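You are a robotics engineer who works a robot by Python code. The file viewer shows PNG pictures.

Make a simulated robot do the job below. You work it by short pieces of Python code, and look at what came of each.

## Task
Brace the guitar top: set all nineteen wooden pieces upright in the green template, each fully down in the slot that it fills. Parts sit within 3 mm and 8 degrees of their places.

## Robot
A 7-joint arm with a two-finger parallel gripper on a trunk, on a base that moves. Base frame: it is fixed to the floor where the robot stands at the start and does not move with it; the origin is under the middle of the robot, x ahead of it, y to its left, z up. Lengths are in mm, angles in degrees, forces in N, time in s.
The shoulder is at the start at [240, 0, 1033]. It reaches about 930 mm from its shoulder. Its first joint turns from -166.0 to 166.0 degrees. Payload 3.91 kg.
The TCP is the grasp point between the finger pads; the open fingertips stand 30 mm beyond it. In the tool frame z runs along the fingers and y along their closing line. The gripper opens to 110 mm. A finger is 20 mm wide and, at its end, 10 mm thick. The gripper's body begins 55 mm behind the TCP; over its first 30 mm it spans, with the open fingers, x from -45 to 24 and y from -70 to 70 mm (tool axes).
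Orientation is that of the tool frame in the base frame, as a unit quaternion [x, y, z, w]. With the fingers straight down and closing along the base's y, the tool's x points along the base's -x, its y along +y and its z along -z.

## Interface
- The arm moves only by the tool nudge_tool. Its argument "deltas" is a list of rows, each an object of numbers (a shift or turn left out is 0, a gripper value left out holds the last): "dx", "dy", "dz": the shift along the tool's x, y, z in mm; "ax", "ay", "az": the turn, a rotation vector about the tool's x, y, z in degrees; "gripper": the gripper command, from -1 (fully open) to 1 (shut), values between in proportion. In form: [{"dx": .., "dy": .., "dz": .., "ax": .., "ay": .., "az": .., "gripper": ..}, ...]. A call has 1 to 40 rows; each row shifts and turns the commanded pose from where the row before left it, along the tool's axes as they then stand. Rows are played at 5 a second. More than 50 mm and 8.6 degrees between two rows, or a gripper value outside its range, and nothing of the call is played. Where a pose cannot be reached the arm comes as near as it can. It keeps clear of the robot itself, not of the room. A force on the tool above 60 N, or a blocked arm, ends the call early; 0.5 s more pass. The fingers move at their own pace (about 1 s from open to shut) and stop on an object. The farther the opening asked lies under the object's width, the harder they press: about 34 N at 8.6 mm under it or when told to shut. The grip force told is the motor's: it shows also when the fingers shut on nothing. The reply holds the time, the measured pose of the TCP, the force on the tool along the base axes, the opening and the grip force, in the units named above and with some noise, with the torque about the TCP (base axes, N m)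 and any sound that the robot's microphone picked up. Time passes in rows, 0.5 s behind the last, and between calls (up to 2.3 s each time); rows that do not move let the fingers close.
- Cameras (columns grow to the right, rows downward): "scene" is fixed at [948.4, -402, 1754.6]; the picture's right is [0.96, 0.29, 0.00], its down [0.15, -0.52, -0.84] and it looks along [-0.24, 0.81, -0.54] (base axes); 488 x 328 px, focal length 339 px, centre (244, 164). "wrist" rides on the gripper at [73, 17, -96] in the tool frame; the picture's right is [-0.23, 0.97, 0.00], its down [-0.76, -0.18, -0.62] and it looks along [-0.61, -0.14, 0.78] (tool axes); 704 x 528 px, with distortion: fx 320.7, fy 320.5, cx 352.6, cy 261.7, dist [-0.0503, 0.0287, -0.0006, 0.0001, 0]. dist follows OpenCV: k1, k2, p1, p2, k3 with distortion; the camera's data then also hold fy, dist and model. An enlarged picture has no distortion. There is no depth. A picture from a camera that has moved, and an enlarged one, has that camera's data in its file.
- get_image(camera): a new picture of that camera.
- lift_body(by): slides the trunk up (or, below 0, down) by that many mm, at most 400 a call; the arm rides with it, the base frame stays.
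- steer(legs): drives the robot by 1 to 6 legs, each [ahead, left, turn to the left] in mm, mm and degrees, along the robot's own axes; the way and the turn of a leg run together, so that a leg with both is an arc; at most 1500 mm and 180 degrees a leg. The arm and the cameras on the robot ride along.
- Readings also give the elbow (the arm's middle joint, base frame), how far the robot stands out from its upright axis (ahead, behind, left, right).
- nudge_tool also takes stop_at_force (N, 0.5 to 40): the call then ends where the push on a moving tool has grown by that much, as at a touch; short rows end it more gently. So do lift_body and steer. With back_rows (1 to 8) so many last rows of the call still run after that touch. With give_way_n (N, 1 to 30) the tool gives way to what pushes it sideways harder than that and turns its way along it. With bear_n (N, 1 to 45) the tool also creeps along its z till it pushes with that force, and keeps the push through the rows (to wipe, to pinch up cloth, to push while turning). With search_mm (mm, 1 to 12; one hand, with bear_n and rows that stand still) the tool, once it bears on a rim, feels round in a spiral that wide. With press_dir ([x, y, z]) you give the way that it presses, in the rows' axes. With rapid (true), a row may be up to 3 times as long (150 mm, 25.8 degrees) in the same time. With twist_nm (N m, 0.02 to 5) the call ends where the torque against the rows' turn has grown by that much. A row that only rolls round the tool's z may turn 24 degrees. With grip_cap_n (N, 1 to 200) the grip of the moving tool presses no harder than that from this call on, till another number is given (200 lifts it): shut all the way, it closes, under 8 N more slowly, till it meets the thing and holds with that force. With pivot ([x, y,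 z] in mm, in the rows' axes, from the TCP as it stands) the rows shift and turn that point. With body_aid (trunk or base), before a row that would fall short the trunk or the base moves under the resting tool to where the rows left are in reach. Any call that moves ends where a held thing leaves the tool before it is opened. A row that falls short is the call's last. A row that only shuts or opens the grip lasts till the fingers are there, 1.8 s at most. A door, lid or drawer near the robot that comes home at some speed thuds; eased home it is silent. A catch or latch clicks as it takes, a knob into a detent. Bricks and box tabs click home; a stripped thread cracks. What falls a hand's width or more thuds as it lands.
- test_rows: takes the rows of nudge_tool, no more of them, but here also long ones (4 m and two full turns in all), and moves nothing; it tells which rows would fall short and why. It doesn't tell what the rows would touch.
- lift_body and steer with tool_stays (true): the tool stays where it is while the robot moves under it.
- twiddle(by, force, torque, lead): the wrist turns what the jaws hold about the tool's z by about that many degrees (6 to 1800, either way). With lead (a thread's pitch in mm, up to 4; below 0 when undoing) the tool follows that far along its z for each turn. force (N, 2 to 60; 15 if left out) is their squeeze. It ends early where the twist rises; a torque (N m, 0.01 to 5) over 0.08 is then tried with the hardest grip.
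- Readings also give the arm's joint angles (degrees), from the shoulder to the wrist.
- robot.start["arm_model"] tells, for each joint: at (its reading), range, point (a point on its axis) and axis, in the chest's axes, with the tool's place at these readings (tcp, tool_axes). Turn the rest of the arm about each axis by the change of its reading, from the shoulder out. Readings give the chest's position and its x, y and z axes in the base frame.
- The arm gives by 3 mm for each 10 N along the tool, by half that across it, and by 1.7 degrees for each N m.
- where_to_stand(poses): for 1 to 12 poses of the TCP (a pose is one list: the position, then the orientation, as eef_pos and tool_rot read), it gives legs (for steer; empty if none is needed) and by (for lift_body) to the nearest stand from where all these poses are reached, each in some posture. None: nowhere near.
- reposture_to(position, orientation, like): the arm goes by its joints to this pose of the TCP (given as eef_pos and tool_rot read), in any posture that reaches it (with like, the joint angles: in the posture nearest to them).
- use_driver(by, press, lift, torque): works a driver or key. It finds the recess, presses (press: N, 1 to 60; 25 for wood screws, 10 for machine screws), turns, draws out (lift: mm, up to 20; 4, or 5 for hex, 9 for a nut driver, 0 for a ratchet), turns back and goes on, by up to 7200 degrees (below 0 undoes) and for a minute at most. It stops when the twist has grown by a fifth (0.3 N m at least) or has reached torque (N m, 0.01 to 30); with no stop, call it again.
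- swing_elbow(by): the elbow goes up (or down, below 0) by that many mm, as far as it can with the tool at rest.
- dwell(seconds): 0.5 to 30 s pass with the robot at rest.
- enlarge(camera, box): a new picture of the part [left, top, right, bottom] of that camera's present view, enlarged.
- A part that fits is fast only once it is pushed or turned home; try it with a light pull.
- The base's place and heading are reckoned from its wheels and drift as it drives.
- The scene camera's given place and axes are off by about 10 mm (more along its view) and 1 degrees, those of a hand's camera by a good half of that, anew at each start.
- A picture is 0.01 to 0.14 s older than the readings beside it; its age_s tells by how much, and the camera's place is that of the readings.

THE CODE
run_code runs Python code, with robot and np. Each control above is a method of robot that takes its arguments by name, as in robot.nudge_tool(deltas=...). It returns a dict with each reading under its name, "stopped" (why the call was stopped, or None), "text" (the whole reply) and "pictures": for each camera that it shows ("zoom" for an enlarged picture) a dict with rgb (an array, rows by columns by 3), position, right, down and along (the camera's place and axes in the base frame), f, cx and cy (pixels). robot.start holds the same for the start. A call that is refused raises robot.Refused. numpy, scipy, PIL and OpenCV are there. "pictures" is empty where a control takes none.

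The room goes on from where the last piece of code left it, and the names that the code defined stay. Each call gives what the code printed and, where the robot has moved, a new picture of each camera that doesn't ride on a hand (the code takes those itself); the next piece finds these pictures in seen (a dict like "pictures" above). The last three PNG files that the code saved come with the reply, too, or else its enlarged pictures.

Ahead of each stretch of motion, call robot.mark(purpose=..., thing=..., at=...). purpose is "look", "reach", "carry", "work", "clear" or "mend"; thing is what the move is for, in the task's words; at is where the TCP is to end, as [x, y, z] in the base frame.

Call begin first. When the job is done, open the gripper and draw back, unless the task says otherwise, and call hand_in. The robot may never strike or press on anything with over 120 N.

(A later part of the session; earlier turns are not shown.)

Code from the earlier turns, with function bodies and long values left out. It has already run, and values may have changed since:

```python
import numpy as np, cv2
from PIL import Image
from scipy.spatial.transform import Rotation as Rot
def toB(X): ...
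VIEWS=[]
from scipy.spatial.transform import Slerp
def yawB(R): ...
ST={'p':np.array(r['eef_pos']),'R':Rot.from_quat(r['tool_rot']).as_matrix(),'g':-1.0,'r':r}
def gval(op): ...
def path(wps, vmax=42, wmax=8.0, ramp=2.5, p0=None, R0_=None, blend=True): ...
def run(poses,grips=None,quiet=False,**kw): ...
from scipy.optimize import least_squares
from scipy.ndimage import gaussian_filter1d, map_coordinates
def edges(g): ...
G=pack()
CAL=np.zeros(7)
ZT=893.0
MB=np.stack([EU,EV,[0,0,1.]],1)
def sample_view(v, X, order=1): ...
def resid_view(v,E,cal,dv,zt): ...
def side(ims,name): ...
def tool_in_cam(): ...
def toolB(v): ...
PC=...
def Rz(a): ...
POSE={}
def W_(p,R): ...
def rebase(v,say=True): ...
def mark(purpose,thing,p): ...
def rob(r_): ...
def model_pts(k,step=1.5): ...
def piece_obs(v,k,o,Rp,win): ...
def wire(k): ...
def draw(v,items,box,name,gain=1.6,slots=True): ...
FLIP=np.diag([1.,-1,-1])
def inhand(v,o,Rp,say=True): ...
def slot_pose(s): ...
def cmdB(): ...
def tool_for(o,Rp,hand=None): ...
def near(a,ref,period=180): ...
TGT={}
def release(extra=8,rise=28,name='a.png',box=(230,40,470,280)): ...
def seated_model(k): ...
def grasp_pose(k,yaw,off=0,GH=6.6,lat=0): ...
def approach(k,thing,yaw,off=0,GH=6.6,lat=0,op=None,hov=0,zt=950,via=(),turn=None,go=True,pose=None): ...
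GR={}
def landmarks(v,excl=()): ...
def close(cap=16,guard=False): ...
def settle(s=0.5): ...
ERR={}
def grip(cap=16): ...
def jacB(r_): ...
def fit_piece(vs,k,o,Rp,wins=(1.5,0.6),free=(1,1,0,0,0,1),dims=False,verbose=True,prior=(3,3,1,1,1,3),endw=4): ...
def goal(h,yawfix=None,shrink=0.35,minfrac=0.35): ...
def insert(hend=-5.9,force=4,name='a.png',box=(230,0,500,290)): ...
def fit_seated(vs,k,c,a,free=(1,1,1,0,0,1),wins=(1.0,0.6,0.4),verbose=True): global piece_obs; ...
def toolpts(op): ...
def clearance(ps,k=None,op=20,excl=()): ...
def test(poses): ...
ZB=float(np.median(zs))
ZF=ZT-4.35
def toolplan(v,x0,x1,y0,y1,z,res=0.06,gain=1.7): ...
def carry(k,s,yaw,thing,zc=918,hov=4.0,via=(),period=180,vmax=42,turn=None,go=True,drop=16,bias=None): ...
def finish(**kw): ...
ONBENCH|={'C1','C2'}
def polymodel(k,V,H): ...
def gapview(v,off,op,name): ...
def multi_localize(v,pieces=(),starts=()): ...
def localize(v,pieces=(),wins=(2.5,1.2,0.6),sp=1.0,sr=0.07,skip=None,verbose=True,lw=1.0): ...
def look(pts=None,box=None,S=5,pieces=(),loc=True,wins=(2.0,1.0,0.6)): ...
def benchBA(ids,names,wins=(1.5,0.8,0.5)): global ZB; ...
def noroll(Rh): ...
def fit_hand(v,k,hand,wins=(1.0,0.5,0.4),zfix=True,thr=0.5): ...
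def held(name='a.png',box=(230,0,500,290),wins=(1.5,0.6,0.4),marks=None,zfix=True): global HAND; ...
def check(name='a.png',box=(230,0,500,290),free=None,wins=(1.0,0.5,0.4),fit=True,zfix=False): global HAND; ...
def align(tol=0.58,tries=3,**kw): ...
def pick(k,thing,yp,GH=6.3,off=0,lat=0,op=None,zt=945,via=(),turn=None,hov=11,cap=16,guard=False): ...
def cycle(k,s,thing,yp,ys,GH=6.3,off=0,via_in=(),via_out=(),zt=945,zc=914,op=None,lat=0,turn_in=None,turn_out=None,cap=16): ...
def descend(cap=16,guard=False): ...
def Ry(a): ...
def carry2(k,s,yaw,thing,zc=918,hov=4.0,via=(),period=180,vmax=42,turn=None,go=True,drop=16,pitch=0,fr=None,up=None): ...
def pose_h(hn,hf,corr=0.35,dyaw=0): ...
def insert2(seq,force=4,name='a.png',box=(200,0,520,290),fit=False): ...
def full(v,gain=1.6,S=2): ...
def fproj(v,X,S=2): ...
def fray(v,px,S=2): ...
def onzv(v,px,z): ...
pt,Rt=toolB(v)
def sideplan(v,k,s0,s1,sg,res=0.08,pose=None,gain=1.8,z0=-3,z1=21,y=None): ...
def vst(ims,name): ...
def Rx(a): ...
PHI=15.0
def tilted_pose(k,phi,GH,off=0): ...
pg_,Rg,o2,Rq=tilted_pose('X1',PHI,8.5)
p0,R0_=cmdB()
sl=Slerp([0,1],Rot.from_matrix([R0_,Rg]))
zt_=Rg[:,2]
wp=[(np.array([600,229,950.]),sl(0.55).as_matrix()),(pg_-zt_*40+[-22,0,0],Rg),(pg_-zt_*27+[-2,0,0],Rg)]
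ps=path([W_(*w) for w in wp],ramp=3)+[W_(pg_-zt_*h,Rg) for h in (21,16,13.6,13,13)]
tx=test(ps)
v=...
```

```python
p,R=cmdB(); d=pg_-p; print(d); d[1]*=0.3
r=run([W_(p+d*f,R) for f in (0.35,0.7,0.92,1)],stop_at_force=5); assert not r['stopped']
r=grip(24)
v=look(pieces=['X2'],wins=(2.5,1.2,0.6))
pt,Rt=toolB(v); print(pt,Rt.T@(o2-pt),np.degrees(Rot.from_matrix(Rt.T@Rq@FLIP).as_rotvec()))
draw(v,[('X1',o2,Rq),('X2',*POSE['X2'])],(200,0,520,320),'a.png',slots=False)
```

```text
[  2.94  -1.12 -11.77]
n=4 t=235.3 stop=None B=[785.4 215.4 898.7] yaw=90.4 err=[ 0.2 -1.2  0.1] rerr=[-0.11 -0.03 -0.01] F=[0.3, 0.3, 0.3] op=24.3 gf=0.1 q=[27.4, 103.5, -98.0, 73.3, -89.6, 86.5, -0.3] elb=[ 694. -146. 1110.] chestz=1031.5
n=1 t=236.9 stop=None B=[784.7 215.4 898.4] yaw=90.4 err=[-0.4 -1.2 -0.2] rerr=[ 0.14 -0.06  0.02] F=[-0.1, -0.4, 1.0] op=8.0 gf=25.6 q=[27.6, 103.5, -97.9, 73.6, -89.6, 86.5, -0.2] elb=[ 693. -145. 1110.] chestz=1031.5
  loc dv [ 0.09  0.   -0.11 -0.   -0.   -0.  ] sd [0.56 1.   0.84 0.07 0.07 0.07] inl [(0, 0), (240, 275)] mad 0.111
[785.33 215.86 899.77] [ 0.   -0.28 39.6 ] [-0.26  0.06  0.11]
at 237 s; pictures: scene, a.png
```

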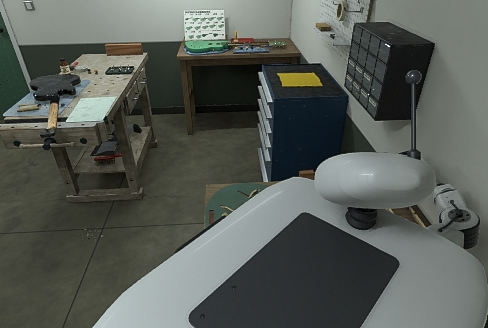

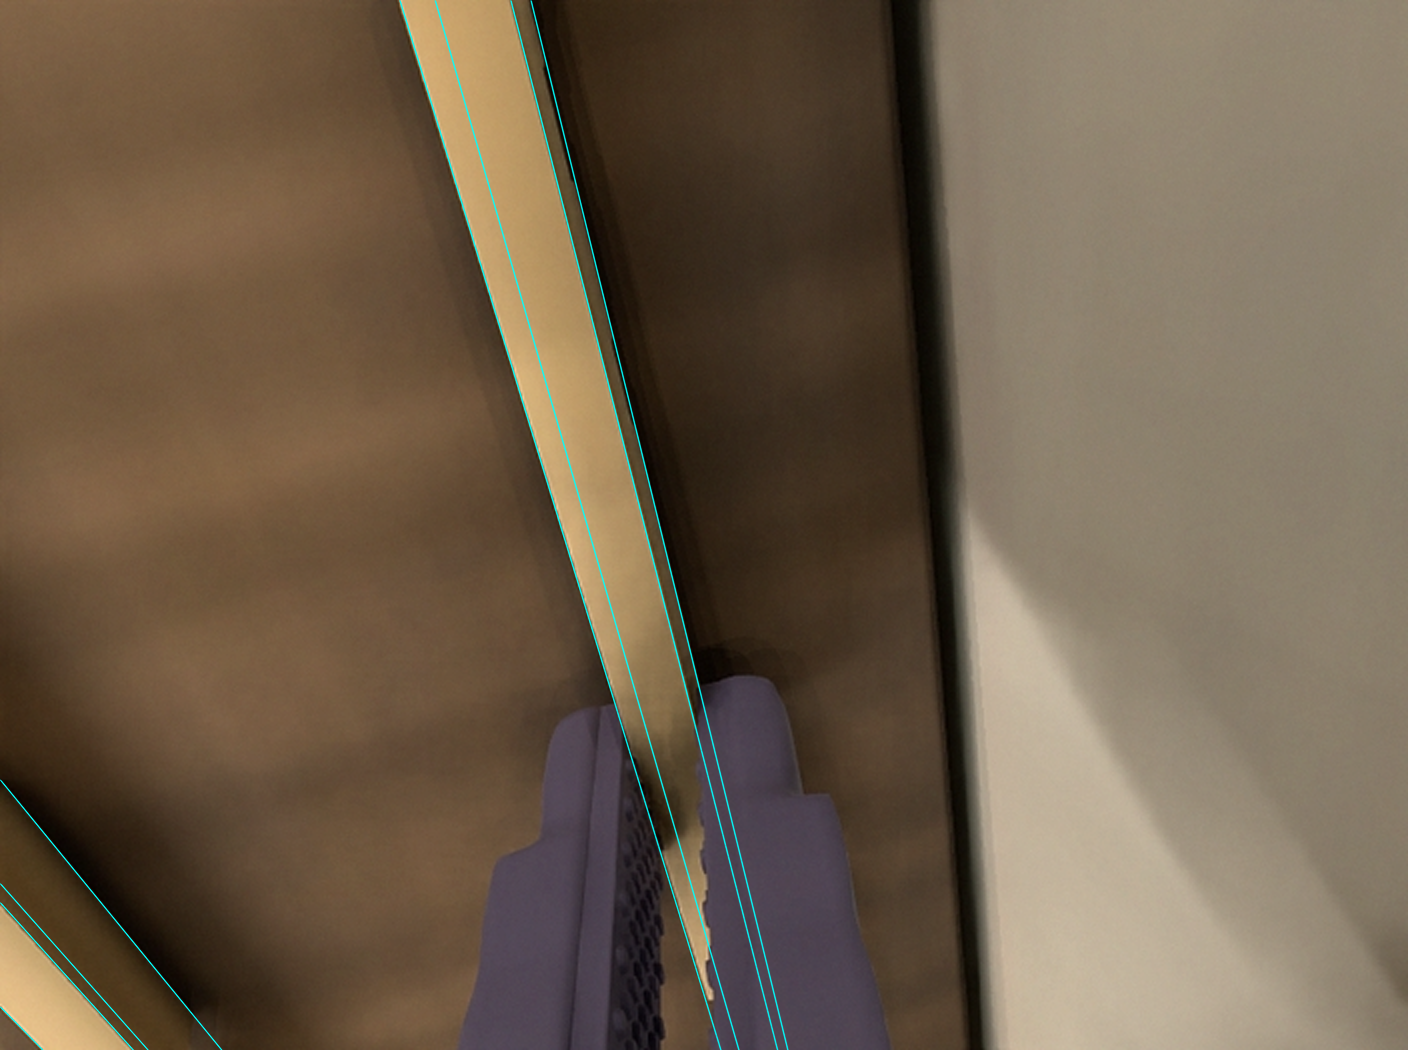

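```python
def handedges(v,k,z_top,H,xs=np.arange(16,76,2.0),say=True):
    # edges of a held brace, as y on the plane z=z_top of the tool frame
    pt,Rt=toolB(v); c,_=tool_in_cam(); W=PC[k][4]; ys=np.arange(-8,9,0.02); out=[]
    yb=c[1]+(W/2-0.08-c[1])*(z_top-c[2])/(z_top+H-c[2])
    for x in xs:
        xx,yy=np.meshgrid(x+np.linspace(-0.9,0.9,9),ys); X=pt+np.stack([xx,yy,np.full(xx.shape,z_top)],-1)@Rt.T
        col=sample_view(v,X).mean(1)
        if np.isnan(col).any(): continue
        g=np.linalg.norm(gaussian_filter1d(col,3,axis=0,order=1),axis=1); row=[x]
        for y0,w in((-W/2-0.08,0.7),(W/2-0.08,0.55),(yb,0.55)):
            m=np.where(np.abs(ys-y0)<w)[0]; j=m[np.argmax(g[m])]; row.append(ys[j]+0.02*0.5*(g[j-1]-g[j+1])/(g[j-1]-2*g[j]+g[j+1]))
        out.append(row)
    out=np.array(out); F_=[]
    for j in (1,2,3):
        s=least_squares(lambda q:(q[0]+q[1]*out[:,0]-out[:,j]),[np.median(out[:,j]),0],loss='cauchy',f_scale=0.03); F_.append(s.x)
        if say: print('  edge',j,'y(0) %.3f y(45) %.3f slope deg %.3f mad %.3f'%(s.x[0],s.x[0]+45*s.x[1],np.degrees(s.x[1]),np.median(np.abs(s.fun))))
    F_=np.array(F_); y45=F_[:,0]+45*F_[:,1]
    if say: print('  width %.3f centre %.3f side %.3f (expect %.3f)'%(y45[1]-y45[0],(y45[0]+y45[1])/2,y45[2]-y45[1],yb-(W/2-0.08)))
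    return F_
F_=handedges(v,'X1',39.0-17.5,17.5)
pt,Rt=toolB(v)
ims=[sideplan(v,'X1',10,80,-1,res=0.06,pose=(pt+Rt@np.array([0,-0.08,39.0]),Rt@FLIP),gain=3)]
vst(ims,'a.png'); side([toolplan(v,-40,80,-10,10,21.5,res=0.1)],'b.png')
print('TR ref'); handedges(VIEWS[100],'TR',39.32-16.3,16.3,xs=np.arange(16,42,1.0)); handedges(VIEWS[102],'TR',39.32-16.3,16.3,xs=np.arange(16,42,1.0)); print(tool_in_cam())
```

```text
edge 1 y(0) -4.413 y(45) -4.525 slope deg -0.142 mad 0.002
  edge 2 y(0) 4.380 y(45) 4.278 slope deg -0.130 mad 0.001
  edge 3 y(0) 5.936 y(45) 5.827 slope deg -0.139 mad 0.004
  width 8.802 centre -0.124 side 1.549 (expect 1.532)
TR ref
  edge 1 y(0) -6.033 y(45) -6.187 slope deg -0.196 mad 0.002
  edge 2 y(0) 5.576 y(45) 5.383 slope deg -0.245 mad 0.004
  edge 3 y(0) 7.177 y(45) 7.060 slope deg -0.149 mad 0.002
  width 11.570 centre -0.402 side 1.676 (expect 1.232)
  edge 1 y(0) -6.026 y(45) -6.168 slope deg -0.180 mad 0.002
  edge 2 y(0) 5.583 y(45) 5.398 slope deg -0.235 mad 0.003
  edge 3 y(0) 7.186 y(45) 7.084 slope deg -0.130 mad 0.001
  width 11.566 centre -0.385 side 1.686 (expect 1.232)
(array([ 74.24,  15.53, -88.59]), array([[-0.22, -0.76, -0.61],
       [ 0.97, -0.19, -0.13],
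       [-0.02, -0.62,  0.78]]))
at 237 s; pictures: a.png, b.png
```

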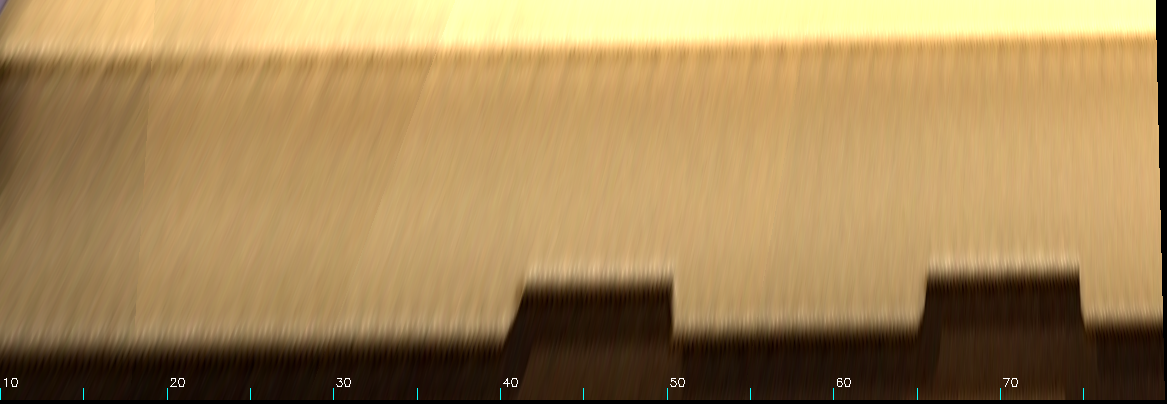

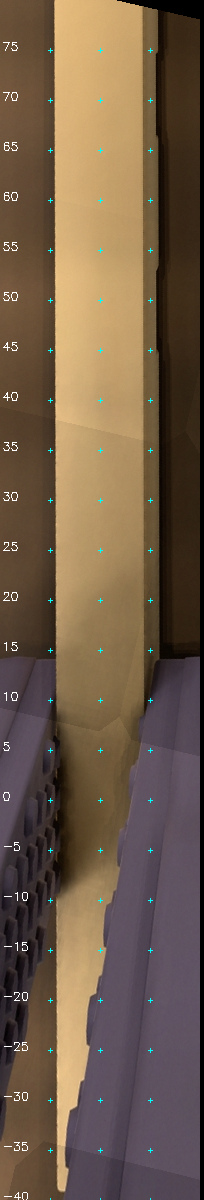

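```python
NOTCH={'X1':[44.95,69.94],'X2':[57.42]}
def xhand(v,k,hand,say=True):
    t,Rh=hand; H=17.5; W=PC[k][4]; pt,Rt=toolB(v); c,_=tool_in_cam()
    rv=np.degrees(Rot.from_matrix(Rh@FLIP).as_rotvec()); z0=(t+Rh@np.array([-t[0],0,0]))[2]; dzdx=Rh[2,0]
    F_=handedges(v,k,z0-H,H,say=say)
    ys=[]
    for x in (16,74):
        yy=F_[:2,0].mean()+F_[:2,1].mean()*x; sc=(z0-H+dzdx*x-c[2])/(z0-H-c[2]); ys.append((c[0]+(x-c[0])*sc,c[1]+(yy-c[1])*sc))
    sl_=(ys[1][1]-ys[0][1])/(ys[1][0]-ys[0][0]); y0=ys[0][1]-sl_*ys[0][0]
    Rh=Rot.from_rotvec(np.radians([0,rv[1],np.degrees(sl_)])).as_matrix()@FLIP; t=np.array([t[0],y0+sl_*t[0],t[2]])
    o,Rp=pt+Rt@t,Rt@Rh; offs=[]
    for s0 in NOTCH[k]:
        ss=np.arange(s0-9,s0+9,0.03); S_,Z_=np.meshgrid(ss,np.linspace(1.0,2.4,8)); col=sample_view(v,o+np.stack([S_,np.full(S_.shape,-W/2),Z_],-1)@Rp.T).mean(0)
        g=np.nan_to_num(np.linalg.norm(gaussian_filter1d(col,4,axis=0,order=1),axis=1))
        m=np.where(np.abs(ss-s0-4.95)<2)[0]; j=m[np.argmax(g[m])]; m=np.where(np.abs(ss-s0+4.95)<2)[0]; j2=m[np.argmax(g[m])]
        offs.append((round(ss[j]-s0-4.95,2),round(g[j],2),round(ss[j2]-s0+4.95,2),round(g[j2],2)))
    print('  hand y0 %.3f yaw %.3f; notch edge offsets (front, strength, back, strength)'%(y0,np.degrees(sl_)),offs)
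    return t,Rh
rebase(v); ONBENCH.discard('X1')
HAND=xhand(v,'X1',(np.array([0.1,-0.08,39.6]),Rot.from_rotvec(np.radians([0,0.06,0])).as_matrix()@FLIP)); print(HAND[0])
def xcarry(k,s,a_,thing,wps,hov,pitch,drop=16,go=True):
    c,a=slot_pose(s); a=near(a,a_,180); TGT.update(k=k,s=s,c=c,a=a,thing=thing); L=PC[k][3]
    ph,Rhv=tool_for([c[0],c[1],ZT+hov+L/2*abs(np.sin(np.radians(pitch)))],Rz(a)@Ry(pitch))
    ps=path([W_(*w) for w in wps+[(ph+[0,0,drop],Rhv)]],wmax=7.0,ramp=3)+[W_(ph+[0,0,drop*f],Rhv) for f in (0.6,0.25,0.06,0,0,0)]
    tx=test(ps); print(tx)
    if not go or 'every row' not in tx:
        for p,R in ps: print(toB(p).round(),round(yawB(R)%360),(toB(p)+MB.T@R@[195,0,40]).round(),(toB(p)+MB.T@R@[-195,0,40]).round())
        return None
    mark('carry',thing,tool_for([c[0],c[1],ZF],Rz(a))[0]); return run(ps)
p0,R0_=cmdB()
RT=lambda yaw,phi=0,pitch=0: Rz(yaw)@Ry(pitch)@Rx(-phi)@FLIP
wps=[(p0-R0_[:,2]*22,R0_),(np.array([752,211,955.]),RT(94,11)),(np.array([640,180,972.]),RT(124,2)),(np.array([480,168,974.]),RT(167,0,0.4)),(np.array([330,168,970.]),RT(206,0,0.7)),(np.array([254,169,960.]),RT(224,0,0.9))]
r=xcarry('X1','X1',225,'X brace with the notch on top',wps,5.0,0.9,go=False)
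```

```text
tool [785.33 215.86 899.77] yaw 90.29 vs cmd [ 0.16 -0.75  1.18] [ 0.15 -0.   -0.09] dv [ 0.09  0.   -0.11 -0.   -0.   -0.  ]
  edge 1 y(0) -4.524 y(45) -4.635 slope deg -0.141 mad 0.003
  edge 2 y(0) 4.318 y(45) 4.216 slope deg -0.130 mad 0.001
  edge 3 y(0) 5.883 y(45) 5.773 slope deg -0.140 mad 0.004
  width 8.850 centre -0.210 side 1.557 (expect 1.525)
  hand y0 -0.103 yaw -0.127; notch edge offsets (front, strength, back, strength) [(np.float64(0.03), np.float32(5.56), np.float64(0.42), np.float32(3.18)), (np.float64(-0.18), np.float32(6.28), np.float64(0.24), np.float32(5.25))]
[ 0.1 -0.1 39.6]
  clearance {'TB': 90.6, 'NB': 53.5, 'wall': 14.6, 'cab': 104.3}
every row is in reach
[784. 216. 907.] 90 [793. 411. 868.] [795.  21. 868.]
[777. 216. 926.] 91 [785. 411. 887.] [790.  21. 888.]
[756. 212. 953.] 93 [752. 407. 914.] [776.  18. 914.]
[730. 205. 961.] 100 [703. 398. 920.] [769.  14. 923.]
[705. 198. 966.] 106 [655. 386. 925.] [765.  12. 929.]
[681. 190. 970.] 113 [608. 370. 928.] [761.  12. 932.]
[656. 183. 971.] 120 [561. 354. 930.] [755.  15. 932.]
[631. 179. 972.] 126 [516. 336. 932.] [748.  22. 932.]
[606. 175. 973.] 133 [473. 318. 932.] [741.  34. 934.]
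[580. 173. 973.] 140 [431. 298. 932.] [731.  49. 934.]
[555. 171. 974.] 147 [391. 277. 932.] [719.  66. 935.]
[529. 170. 974.] 154 [354. 255. 932.] [705.  85. 935.]
[503. 169. 974.] 161 [319. 232. 932.] [687. 105. 935.]
[477. 168. 974.] 168 [286. 209. 933.] [668. 127. 935.]
[451. 167. 974.] 175 [257. 185. 932.] [645. 150. 935.]
[424. 167. 973.] 182 [230. 161. 932.] [620. 173. 935.]
[398. 167. 973.] 189 [206. 138. 931.] [591. 197. 935.]
[371. 168. 972.] 196 [184. 115. 930.] [560. 220. 934.]
[344. 168. 971.] 202 [164.  94. 928.] [525. 243. 933.]
[316. 168. 969.] 209 [147.  73. 927.] [486. 264. 932.]
[287. 169. 967.] 216 [130.  54. 924.] [445. 285. 929.]
[262. 169. 962.] 222 [118.  39. 919.] [408. 300. 925.]
[247. 169. 954.] 225 [109.  32. 911.] [386. 306. 918.]
[242. 169. 949.] 225 [105.  31. 906.] [380. 307. 912.]
[242. 169. 943.] 225 [105.  31. 900.] [380. 307. 906.]
[242. 169. 937.] 225 [105.  31. 894.] [380. 307. 900.]
[242. 169. 934.] 225 [105.  31. 891.] [380. 307. 897.]
[242. 169. 933.] 225 [105.  31. 890.] [380. 307. 896.]
[242. 169. 933.] 225 [105.  31. 890.] [380. 307. 896.]
[242. 169. 933.] 225 [105.  31. 890.] [380. 307. 896.]
at 237 s; pictures: scene
```

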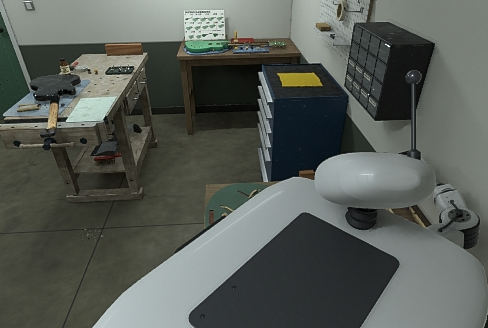

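```python
def xcheck(name='a.png',box=(150,0,560,345),fit=True):
    global HAND
    v=look(); k=TGT['k']
    if fit: HAND=xhand(v,k,HAND)
    pt,Rt=toolB(v); t,Rh=HAND; o,Rp=pt+Rt@t,Rt@Rh; rebase(v)
    Rs=Rz(TGT['a']); e=Rs.T@(o-np.r_[TGT['c'],ZT]); rv=np.degrees(Rot.from_matrix(Rs.T@Rp).as_rotvec()); L,W=PC[k][3:5]
    E_=np.array([Rs.T@(o+Rp@[s*L/2,0,0]-np.r_[TGT['c'],ZT]) for s in (1,-1)])
    ERR.update(e=e,rv=rv,worst=max(abs(e[0]),np.abs(E_[:,1]).max()),ends=E_[:,1],hends=E_[:,2])
    print('  off along, across, up',e.round(2),'rot',rv.round(2),'across at ends',E_[:,1].round(2),'end heights',E_[:,2].round(1),'WORST %.2f'%ERR['worst'],'F',ST['r']['contact_force'],ST['r']['torque'])
    if name: draw(v,[(k,o,Rp)],box,name)
    return v
r=xcarry('X1','X1',225,'X brace with the notch on top',wps,5.0,0.9)
if r is not None and not r['stopped']: v=xcheck()
```

```text
clearance {'TB': 90.6, 'NB': 53.5, 'wall': 14.6, 'cab': 104.3}
every row is in reach
n=30 t=243.0 stop=None B=[240.7 168.6 930.7] yaw=-135.2 err=[-1.7 -0.1 -2.5] rerr=[ 0.26 -0.1  -0.3 ] F=[1.1, -0.5, -0.9] op=7.9 gf=25.0 q=[-5.7, 101.9, -82.9, 108.8, -77.5, 93.2, -64.7] elb=[ 564.   12. 1110.] chestz=1032.1
  loc dv [ 0.75 -0.82 -0.95 -0.04  0.   -0.02] sd [0.11 0.18 0.24 0.05 0.06 0.03] inl [(130, 130)] mad 0.007
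  edge 1 y(0) -4.479 y(45) -4.564 slope deg -0.108 mad 0.002
  edge 2 y(0) 4.315 y(45) 4.246 slope deg -0.087 mad 0.002
  edge 3 y(0) 5.904 y(45) 5.823 slope deg -0.103 mad 0.004
  width 8.810 centre -0.159 side 1.577 (expect 1.525)
  hand y0 -0.082 yaw -0.089; notch edge offsets (front, strength, back, strength) [(np.float64(0.06), np.float32(7.23), np.float64(0.57), np.float32(4.95)), (np.float64(-0.21), np.float32(10.33), np.float64(0.24), np.float32(10.62))]
  tool [241.63 168.65 931.42] yaw -135.12 vs cmd [-0.71 -0.11 -1.75] [ 0.01 -0.13 -0.22] dv [ 0.75 -0.82 -0.95 -0.04  0.   -0.02]
  off along, across, up [ 0.51 -0.38  6.31] rot [ 0.09  1.   -0.26] across at ends [-1.27  0.5 ] end heights [2.9 9.7] WORST 1.27 F [1.1, -0.5, -0.9] [-0.02, -0.03, -0.02]
at 243 s; pictures: scene, a.png
```

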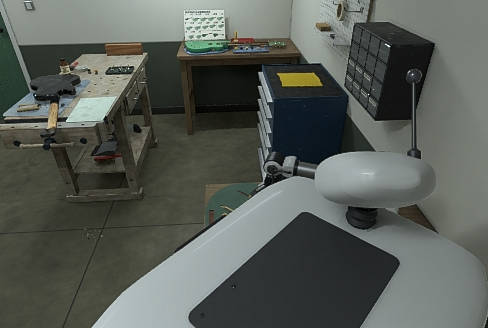

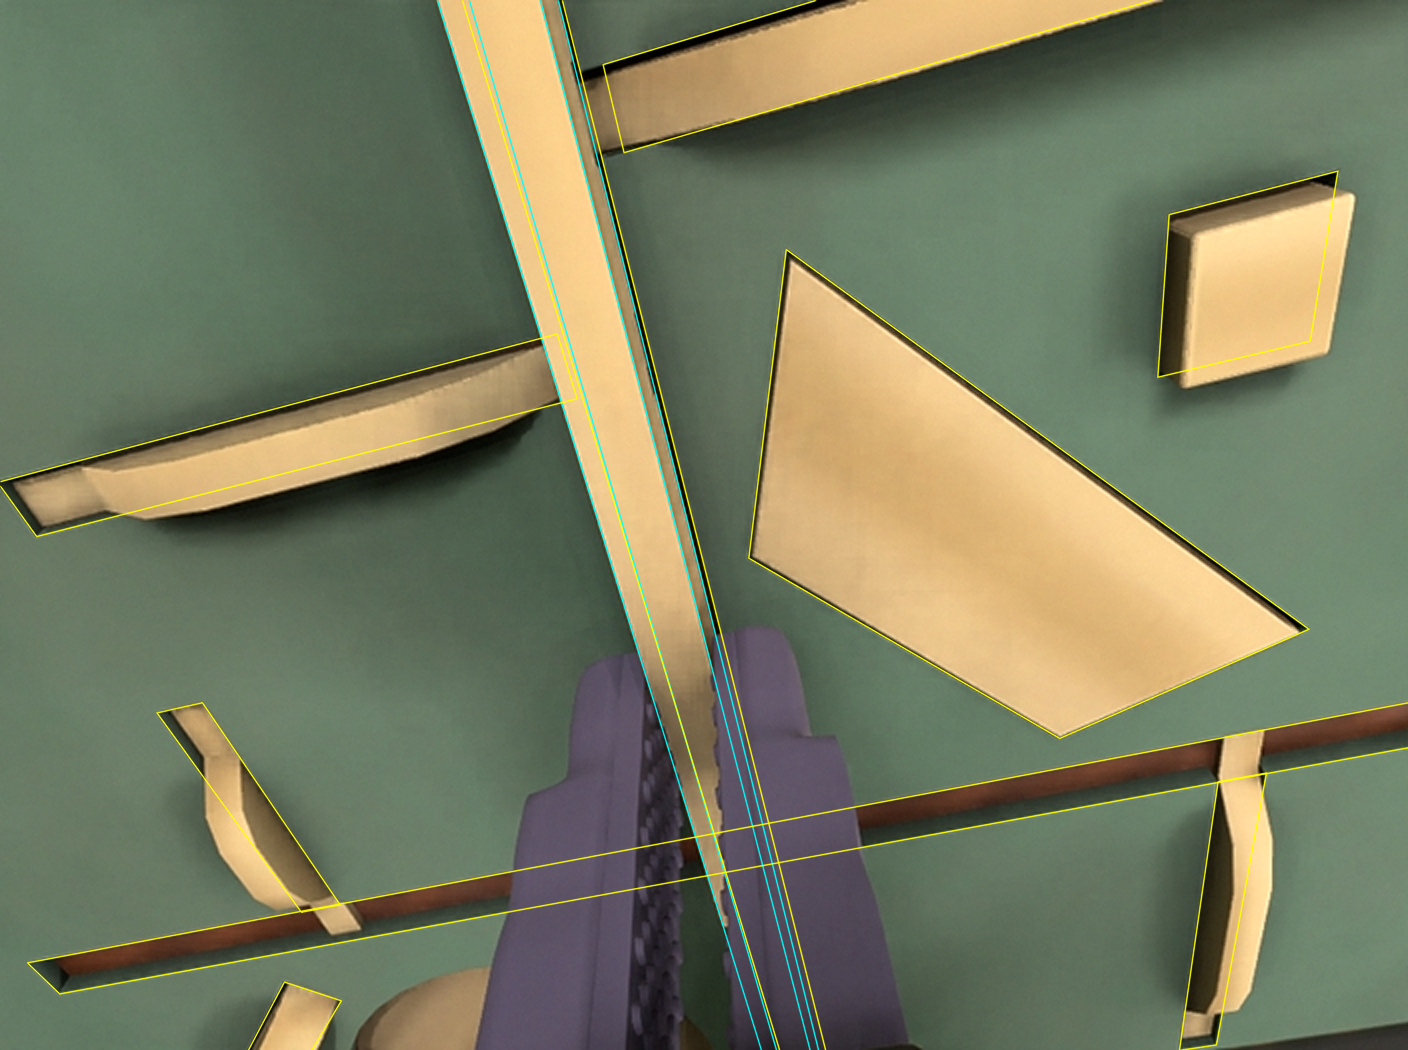

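```python
def refine(v,wins=(0.5,0.3)):
    localize(v,(),wins=wins,skip=set(),verbose=False); print(v['txt'])
    rr=resid_view(v,edges(G),CAL,v['dv'],ZT); nm=edges(G)[4]; ids=v['obs'][:,0].astype(int)
    print('   ',{nm[i]:(int((ids==i).sum()),round(float(np.median(rr[ids==i])),2)) for i in sorted(set(ids)) if (ids==i).sum()>2})
def xerr(v):
    k=TGT['k']; pt,Rt=toolB(v); t,Rh=HAND; o,Rp=pt+Rt@t,Rt@Rh
    Rs=Rz(TGT['a']); e=Rs.T@(o-np.r_[TGT['c'],ZT]); rv=np.degrees(Rot.from_matrix(Rs.T@Rp).as_rotvec()); L,W=PC[k][3:5]
    E_=np.array([Rs.T@(o+Rp@[s*L/2,0,0]-np.r_[TGT['c'],ZT]) for s in (1,-1)])
    ERR.update(e=e,rv=rv,worst=max(abs(e[0]),np.abs(E_[:,1]).max()),ends=E_[:,1],hends=E_[:,2])
    print('  off along, across, up',e.round(2),'rot',rv.round(2),'across at ends',E_[:,1].round(2),'end heights',E_[:,2].round(1),'WORST %.2f'%ERR['worst'],'F',ST['r']['contact_force'],ST['r']['torque'])
    return o,Rp
refine(v); rebase(v); xerr(v)
def xcheck(name='a.png',box=(150,0,560,345),fit=True):
    global HAND
    v=look(); k=TGT['k']; refine(v)
    if fit: HAND=xhand(v,k,HAND,say=False)
    rebase(v); o,Rp=xerr(v)
    if name: draw(v,[(k,o,Rp)],box,name)
    return v
```

```text
loc dv [ 0.69 -0.9  -1.02 -0.01 -0.02 -0.01] sd [0.03 0.03 0.04 0.01 0.01 0.01] inl [(329, 330)] mad 0.014
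    {('cleatB', 2): (4, -0.01), ('cleatB', 3): (4, -0.02), ('X1', 2): (17, 0.0), ('X2', 0): (55, -0.0), ('X2', 2): (57, -0.01), ('shS', 0): (14, 0.03), ('trans', 2): (20, 0.03), ('trans', 3): (3, -0.02), ('toneL', 0): (4, 0.03), ('fSl', 0): (3, -0.03), ('fSl', 2): (19, -0.02), ('fSs', 0): (4, -0.0), ('fSs', 2): (11, -0.01), ('fNs', 0): (3, -0.05), ('fNl', 0): (3, 0.0), ('fNl', 2): (19, -0.02), ('fNm', 0): (3, -0.02), ('fNm', 2): (14, 0.01), ('bridge', 0): (10, 0.01), ('bridge', 1): (16, -0.02), ('bridge', 2): (5, -0.1), ('bridge', 3): (25, -0.01)}
  tool [241.61 168.62 931.4 ] yaw -135.11 vs cmd [-0.02 -0.03 -0.03] [ 0.03 -0.02  0.  ] dv [ 0.69 -0.9  -1.02 -0.01 -0.02 -0.01]
  off along, across, up [ 0.52 -0.38  6.28] rot [ 0.09  1.04 -0.26] across at ends [-1.25  0.49] end heights [2.8 9.8] WORST 1.25 F [1.1, -0.5, -0.9] [-0.02, -0.03, -0.02]
at 243 s; pictures: none, as the robot has not moved
```

```python
g=W_(*pose_h(1.7,8.7,corr=0.25,dyaw=0.24)); run([g,g,g]); v=xcheck()
```

```text
n=3 t=243.7 stop=None B=[240.3 168.7 928.4] yaw=-135.2 err=[-1.5  0.  -1.9] rerr=[ 0.18  0.03 -0.32] F=[-0.4, -0.6, -1.4] op=7.9 gf=25.9 q=[-5.8, 101.8, -83.1, 108.8, -77.6, 93.1, -64.6] elb=[ 564.   12. 1110.] chestz=1032.1
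  loc dv [-0.93 -0.16 -0.17  0.01  0.05 -0.06] sd [0.1  0.18 0.24 0.05 0.06 0.03] inl [(130, 130)] mad 0.007
  loc dv [-0.97 -0.3  -0.02  0.03  0.07 -0.03] sd [0.03 0.04 0.05 0.01 0.01 0.01] inl [(323, 324)] mad 0.014
    {('cleatB', 2): (4, -0.01), ('cleatB', 3): (4, -0.02), ('X1', 2): (17, 0.0), ('X2', 0): (55, -0.0), ('X2', 2): (57, -0.01), ('shS', 0): (14, 0.03), ('trans', 2): (17, 0.02), ('trans', 3): (3, -0.02), ('toneL', 0): (4, 0.03), ('fSl', 0): (3, -0.03), ('fSl', 2): (19, -0.02), ('fSs', 0): (3, -0.01), ('fSs', 2): (11, -0.01), ('fNs', 0): (3, -0.06), ('fNl', 0): (3, 0.01), ('fNl', 2): (19, -0.02), ('fNm', 0): (3, -0.02), ('fNm', 2): (14, 0.0), ('bridge', 0): (10, 0.01), ('bridge', 1): (16, -0.02), ('bridge', 2): (6, -0.11), ('bridge', 3): (25, -0.01)}
  hand y0 -0.084 yaw -0.089; notch edge offsets (front, strength, back, strength) [(np.float64(0.0), np.float32(8.95), np.float64(0.57), np.float32(5.41)), (np.float64(-0.21), np.float32(10.93), np.float64(0.24), np.float32(10.15))]
  tool [241.6  168.7  929.91] yaw -135.11 vs cmd [-0.18  0.05 -0.41] [-0.   -0.02 -0.24] dv [-0.97 -0.3  -0.02  0.03  0.07 -0.03]
  off along, across, up [ 0.47 -0.43  4.79] rot [ 0.1   1.04 -0.25] across at ends [-1.29  0.43] end heights [1.3 8.3] WORST 1.29 F [-0.4, -0.6, -1.4] [-0.01, 0.03, -0.03]
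at 244 s; pictures: scene, a.png
```

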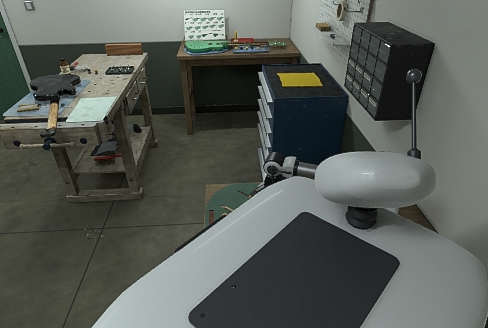

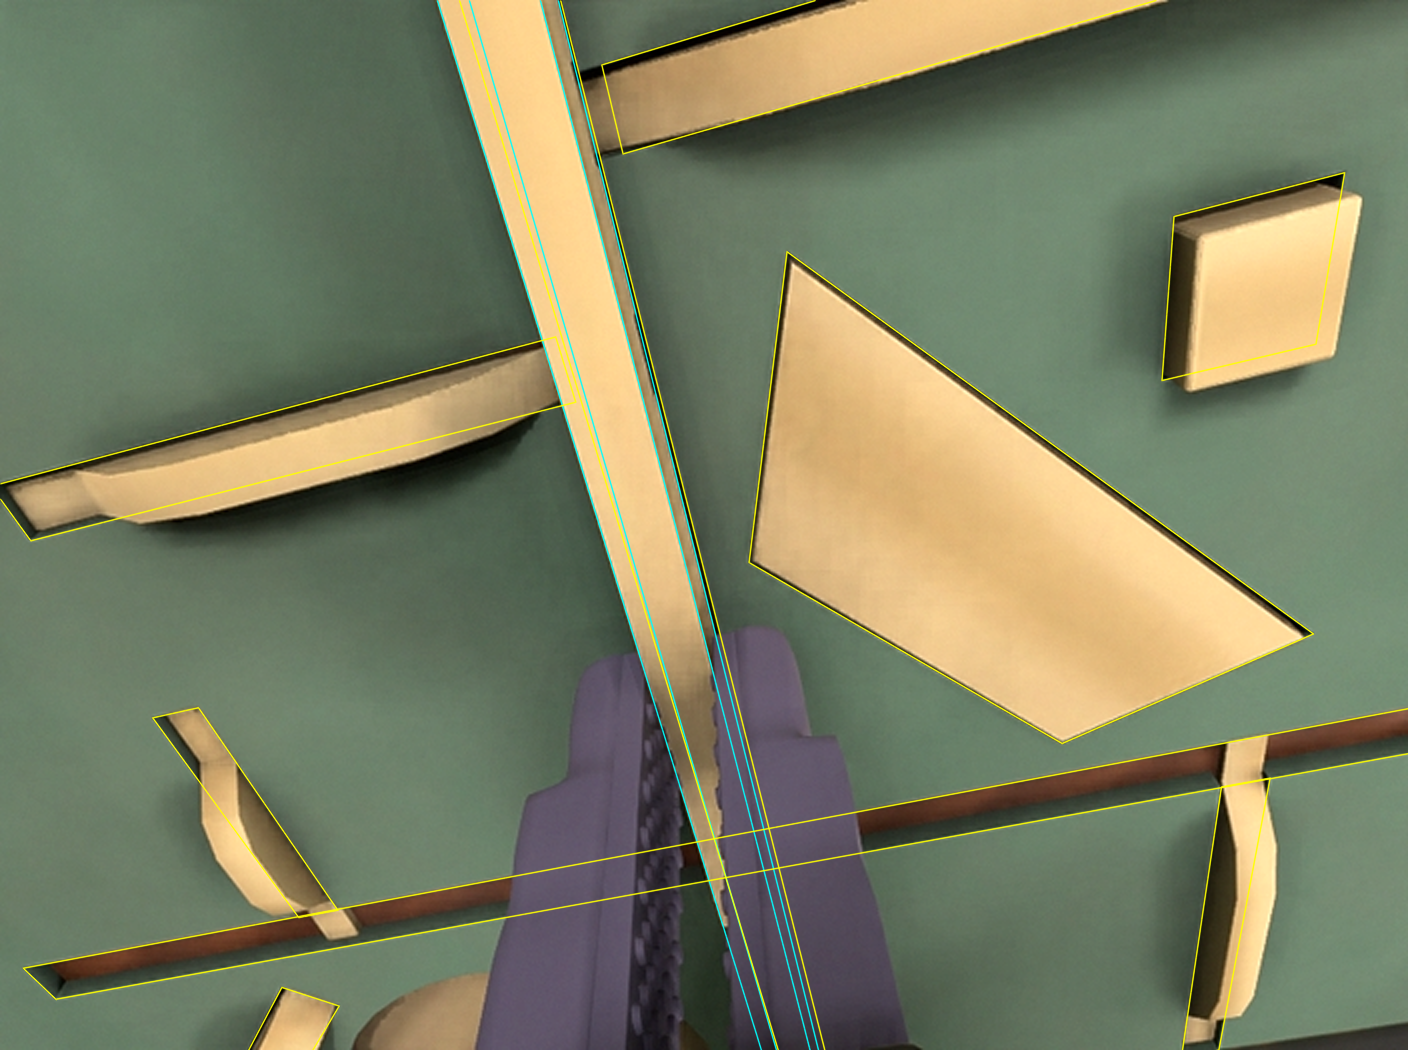

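```python
g=W_(*pose_h(1.4,8.4,corr=0.55,dyaw=0.12)); run([g,g,g]); v=xcheck()
```

```text
n=3 t=244.4 stop=None B=[241.7 170.6 929.1] yaw=-134.6 err=[-0.2  1.9 -0.9] rerr=[0.12 0.14 0.37] F=[-0.5, -0.1, -0.8] op=7.9 gf=26.0 q=[-5.8, 101.7, -83.1, 108.6, -77.7, 93.2, -65.3] elb=[ 567.   14. 1109.] chestz=1032.1
  loc dv [ 0.95  0.48 -0.87 -0.04 -0.03  0.02] sd [0.11 0.18 0.25 0.05 0.06 0.04] inl [(124, 124)] mad 0.008
  loc dv [ 0.85  0.38 -1.01 -0.   -0.07  0.02] sd [0.03 0.04 0.05 0.01 0.01 0.01] inl [(323, 323)] mad 0.015
    {('cleatB', 2): (4, -0.02), ('cleatB', 3): (4, -0.03), ('X1', 2): (10, -0.0), ('X2', 0): (55, -0.0), ('X2', 2): (58, -0.01), ('shS', 0): (14, 0.02), ('trans', 2): (22, 0.01), ('trans', 3): (3, -0.02), ('toneL', 0): (4, 0.03), ('fSl', 0): (3, -0.03), ('fSl', 2): (19, -0.02), ('fSs', 0): (3, -0.02), ('fSs', 2): (11, -0.0), ('fNs', 0): (3, -0.06), ('fNl', 0): (3, 0.01), ('fNl', 2): (19, -0.02), ('fNm', 0): (3, -0.01), ('fNm', 2): (14, 0.01), ('bridge', 0): (10, -0.0), ('bridge', 1): (16, -0.02), ('bridge', 2): (6, -0.1), ('bridge', 3): (25, -0.01)}
  hand y0 -0.084 yaw -0.088; notch edge offsets (front, strength, back, strength) [(np.float64(0.0), np.float32(9.71), np.float64(0.54), np.float32(5.98)), (np.float64(-0.21), np.float32(10.69), np.float64(0.24), np.float32(9.87))]
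  tool [241.65 169.72 929.8 ] yaw -134.59 vs cmd [-0.3   1.01 -0.21] [-0.   0.   0.4] dv [ 0.85  0.38 -1.01 -0.   -0.07  0.02]
  off along, across, up [-0.29 -1.12  4.69] rot [0.1  1.03 0.26] across at ends [-0.23 -2.02] end heights [1.2 8.2] WORST 2.02 F [-0.5, -0.1, -0.8] [0.03, -0.01, -0.01]
at 244 s; pictures: scene, a.png
```

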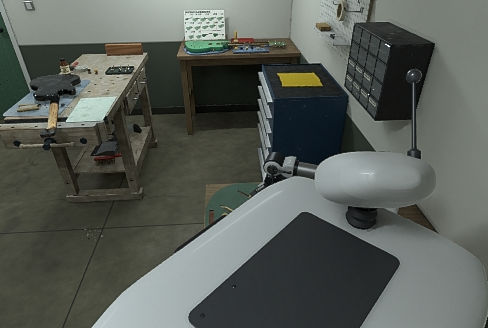

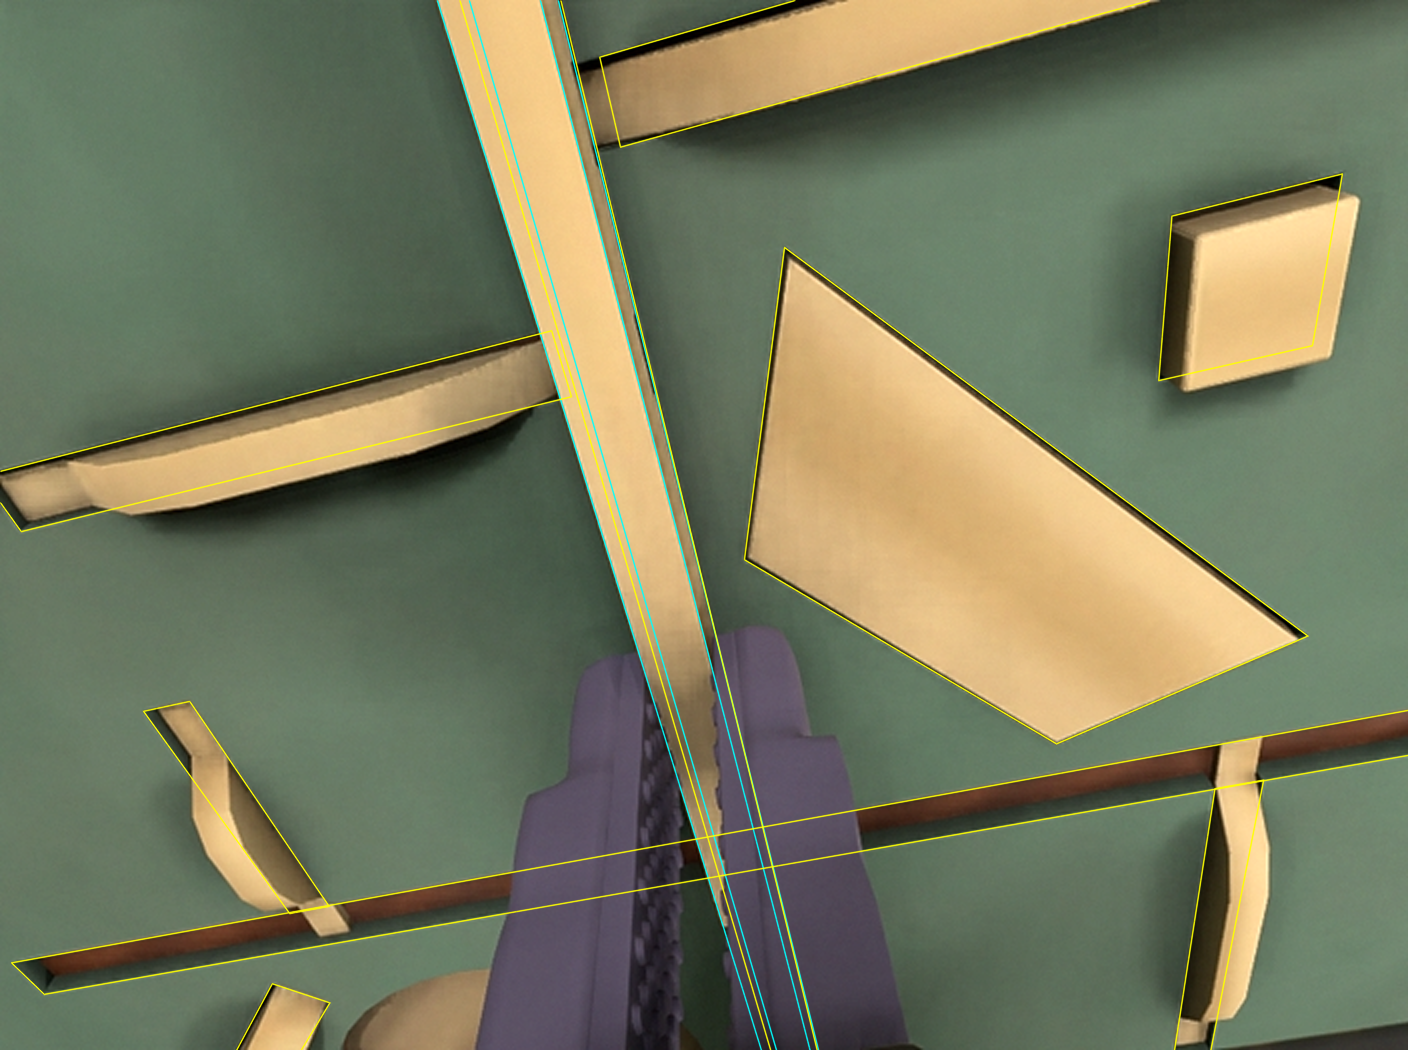

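```python
def xinsert(seq,force=3,**kw):
    r=run([W_(*pose_h(*s)) for s in seq],stop_at_force=force)
    keep=(ST['p'].copy(),ST['R'].copy()); v=xcheck(**kw)
    return v
v=xinsert([(0.1,7.1,0,0),(-1.2,5.8,0,0),(-2.0,5.0,0.5,-0.12),(-2.4,4.6,0.8,-0.2)])
```

```text
n=4 t=245.4 stop=None B=[243.9 168.  926.8] yaw=-134.7 err=[ 1.7 -1.   0.6] rerr=[0.12 0.14 0.11] F=[-0.1, -0.1, -1.1] op=7.9 gf=25.9 q=[-5.6, 101.6, -83.3, 109.0, -77.9, 92.9, -65.1] elb=[ 567.   10. 1109.] chestz=1032.1
  loc dv [-0.15  0.38 -0.59  0.    0.03 -0.03] sd [0.1  0.18 0.23 0.05 0.06 0.03] inl [(130, 130)] mad 0.008
  loc dv [-0.26  0.22 -0.63  0.05  0.   -0.01] sd [0.03 0.03 0.04 0.01 0.01 0.01] inl [(319, 319)] mad 0.013
    {('cleatB', 2): (4, -0.01), ('cleatB', 3): (4, -0.03), ('X1', 2): (17, -0.01), ('X2', 0): (55, -0.01), ('X2', 2): (55, -0.01), ('shS', 0): (14, 0.02), ('trans', 2): (19, -0.0), ('trans', 3): (3, -0.02), ('toneL', 0): (4, 0.03), ('fSl', 0): (3, -0.03), ('fSl', 2): (19, -0.03), ('fSs', 0): (3, -0.01), ('fSs', 2): (11, 0.0), ('fNs', 0): (4, -0.04), ('fNl', 2): (17, -0.02), ('fNm', 0): (3, -0.01), ('fNm', 2): (14, 0.01), ('bridge', 0): (10, 0.0), ('bridge', 1): (16, -0.02), ('bridge', 2): (5, -0.11), ('bridge', 3): (25, -0.01)}
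  hand y0 -0.083 yaw -0.024; notch edge offsets (front, strength, back, strength) [(np.float64(0.0), np.float32(7.09), np.float64(0.63), np.float32(4.42)), (np.float64(-0.21), np.float32(7.95), np.float64(0.24), np.float32(10.92))]
  tool [242.45 168.68 926.9 ] yaw -134.66 vs cmd [ 0.33 -0.24  0.68] [ 0.   -0.01  0.13] dv [-0.26  0.22 -0.63  0.05  0.   -0.01]
  off along, across, up [-0.12  0.18  1.78] rot [0.1  1.03 0.13] across at ends [ 0.63 -0.28] end heights [-1.7  5.3] WORST 0.63 F [-0.1, -0.1, -1.1] [0.02, 0.02, -0.07]
at 245 s; pictures: scene, a.png
```

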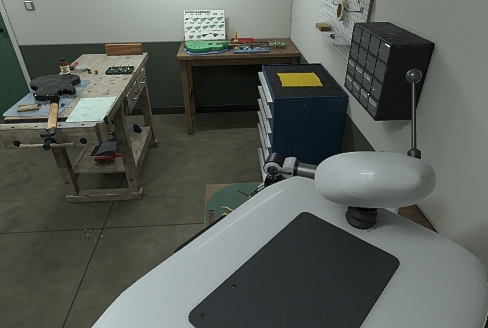

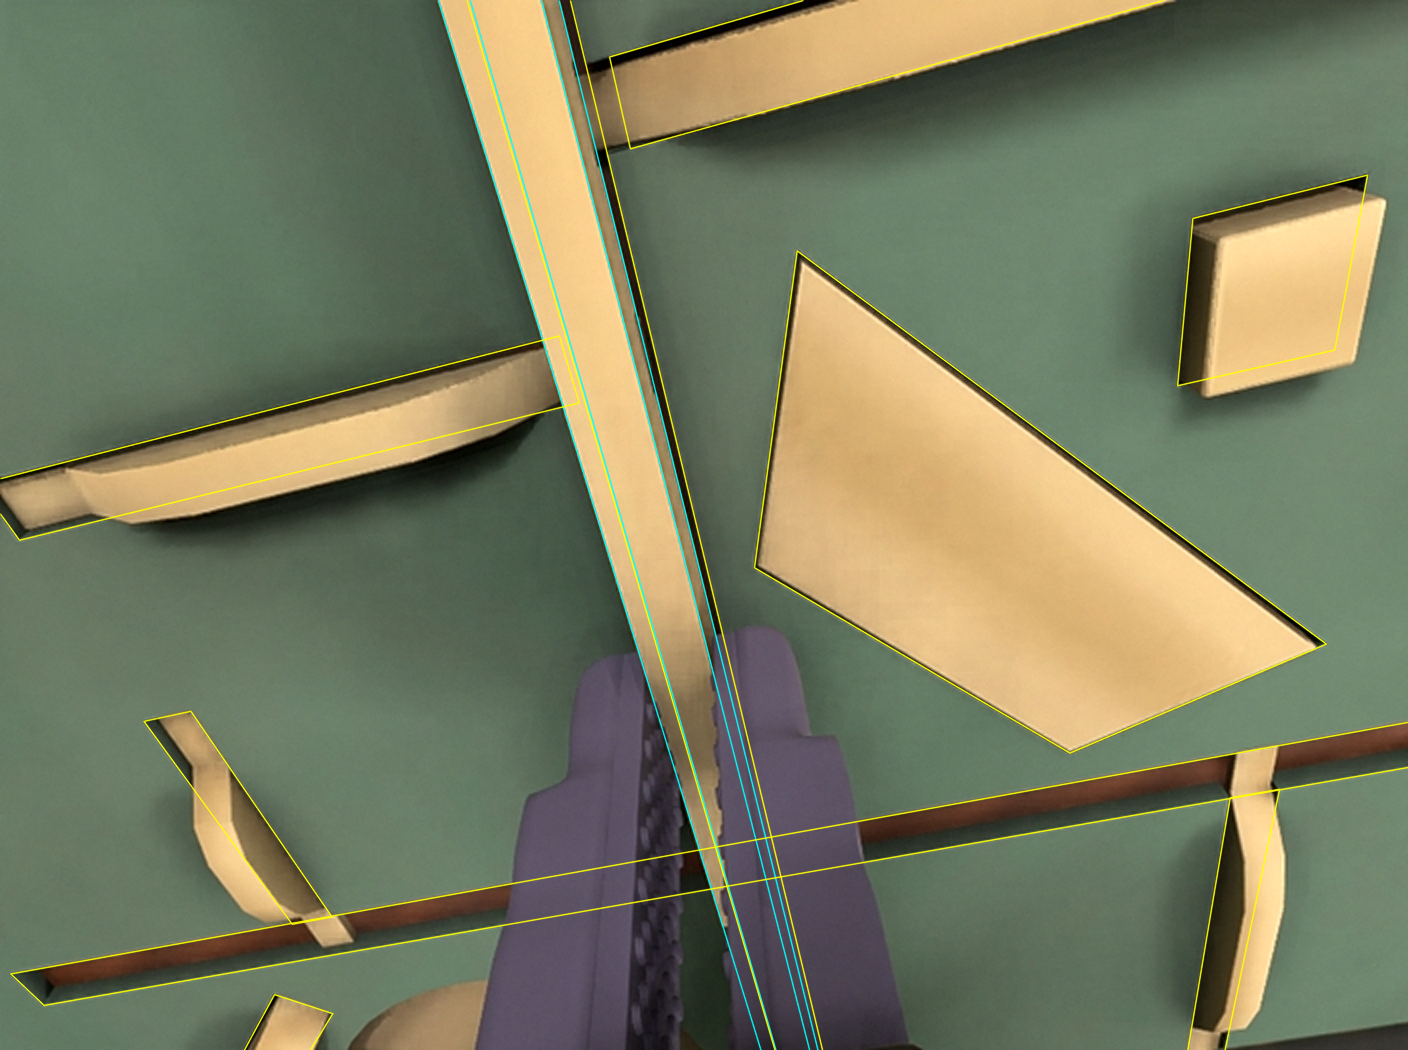

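```python
v=xinsert([(-2.7,3.6,0,0),(-3.4,1.7,0,0),(-3.9,-0.2,0,0),(-4.2,-2.0,0,0),(-4.6,-3.5,0,0),(-5.0,-4.6,0,0),(-5.3,-5.2,0,0)],force=4)
```

```text
n=7 t=247.0 stop=None B=[242.5 168.6 919.7] yaw=-134.8 err=[-0.5 -0.6 -0.2] rerr=[ 0.1  -0.07 -0.13] F=[0.4, -0.1, 3.2] op=7.9 gf=25.0 q=[-5.4, 100.7, -83.8, 108.8, -78.0, 92.5, -65.5] elb=[ 569.   14. 1100.] chestz=1032.2
  loc dv [-0.05  0.09  0.02 -0.03 -0.01  0.  ] sd [0.1  0.18 0.23 0.05 0.06 0.04] inl [(128, 128)] mad 0.010
  loc dv [-0.13 -0.09  0.16  0.    0.01  0.04] sd [0.03 0.04 0.05 0.02 0.01 0.01] inl [(301, 301)] mad 0.012
    {('cleatB', 2): (4, -0.01), ('cleatB', 3): (4, -0.03), ('X1', 2): (16, -0.01), ('X2', 0): (54, -0.01), ('X2', 2): (56, -0.01), ('shS', 0): (14, 0.02), ('trans', 2): (12, 0.0), ('trans', 3): (3, -0.03), ('toneL', 0): (3, 0.03), ('fSl', 0): (3, -0.03), ('fSl', 2): (19, -0.02), ('fSs', 0): (3, -0.01), ('fSs', 2): (11, -0.0), ('fNl', 2): (15, -0.02), ('fNm', 0): (3, -0.01), ('fNm', 2): (14, -0.0), ('bridge', 0): (10, 0.0), ('bridge', 1): (16, -0.01), ('bridge', 2): (5, -0.11), ('bridge', 3): (25, -0.01)}
  hand y0 -0.108 yaw -0.054; notch edge offsets (front, strength, back, strength) [(np.float64(-1.11), np.float32(2.51), np.float64(1.65), np.float32(2.09)), (np.float64(-0.21), np.float32(5.3), np.float64(0.24), np.float32(2.87))]
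  tool [243.47 169.19 920.38] yaw -134.81 vs cmd [0.53 0.   0.51] [-0.03 -0.1  -0.15] dv [-0.13 -0.09  0.16  0.    0.01  0.04]
  off along, across, up [-0.53  0.64 -4.74] rot [0.19 0.07 0.01] across at ends [0.68 0.6 ] end heights [-5.  -4.5] WORST 0.68 F [0.4, -0.1, 3.2] [0.05, -0.05, -0.05]
at 247 s; pictures: scene, a.png
```

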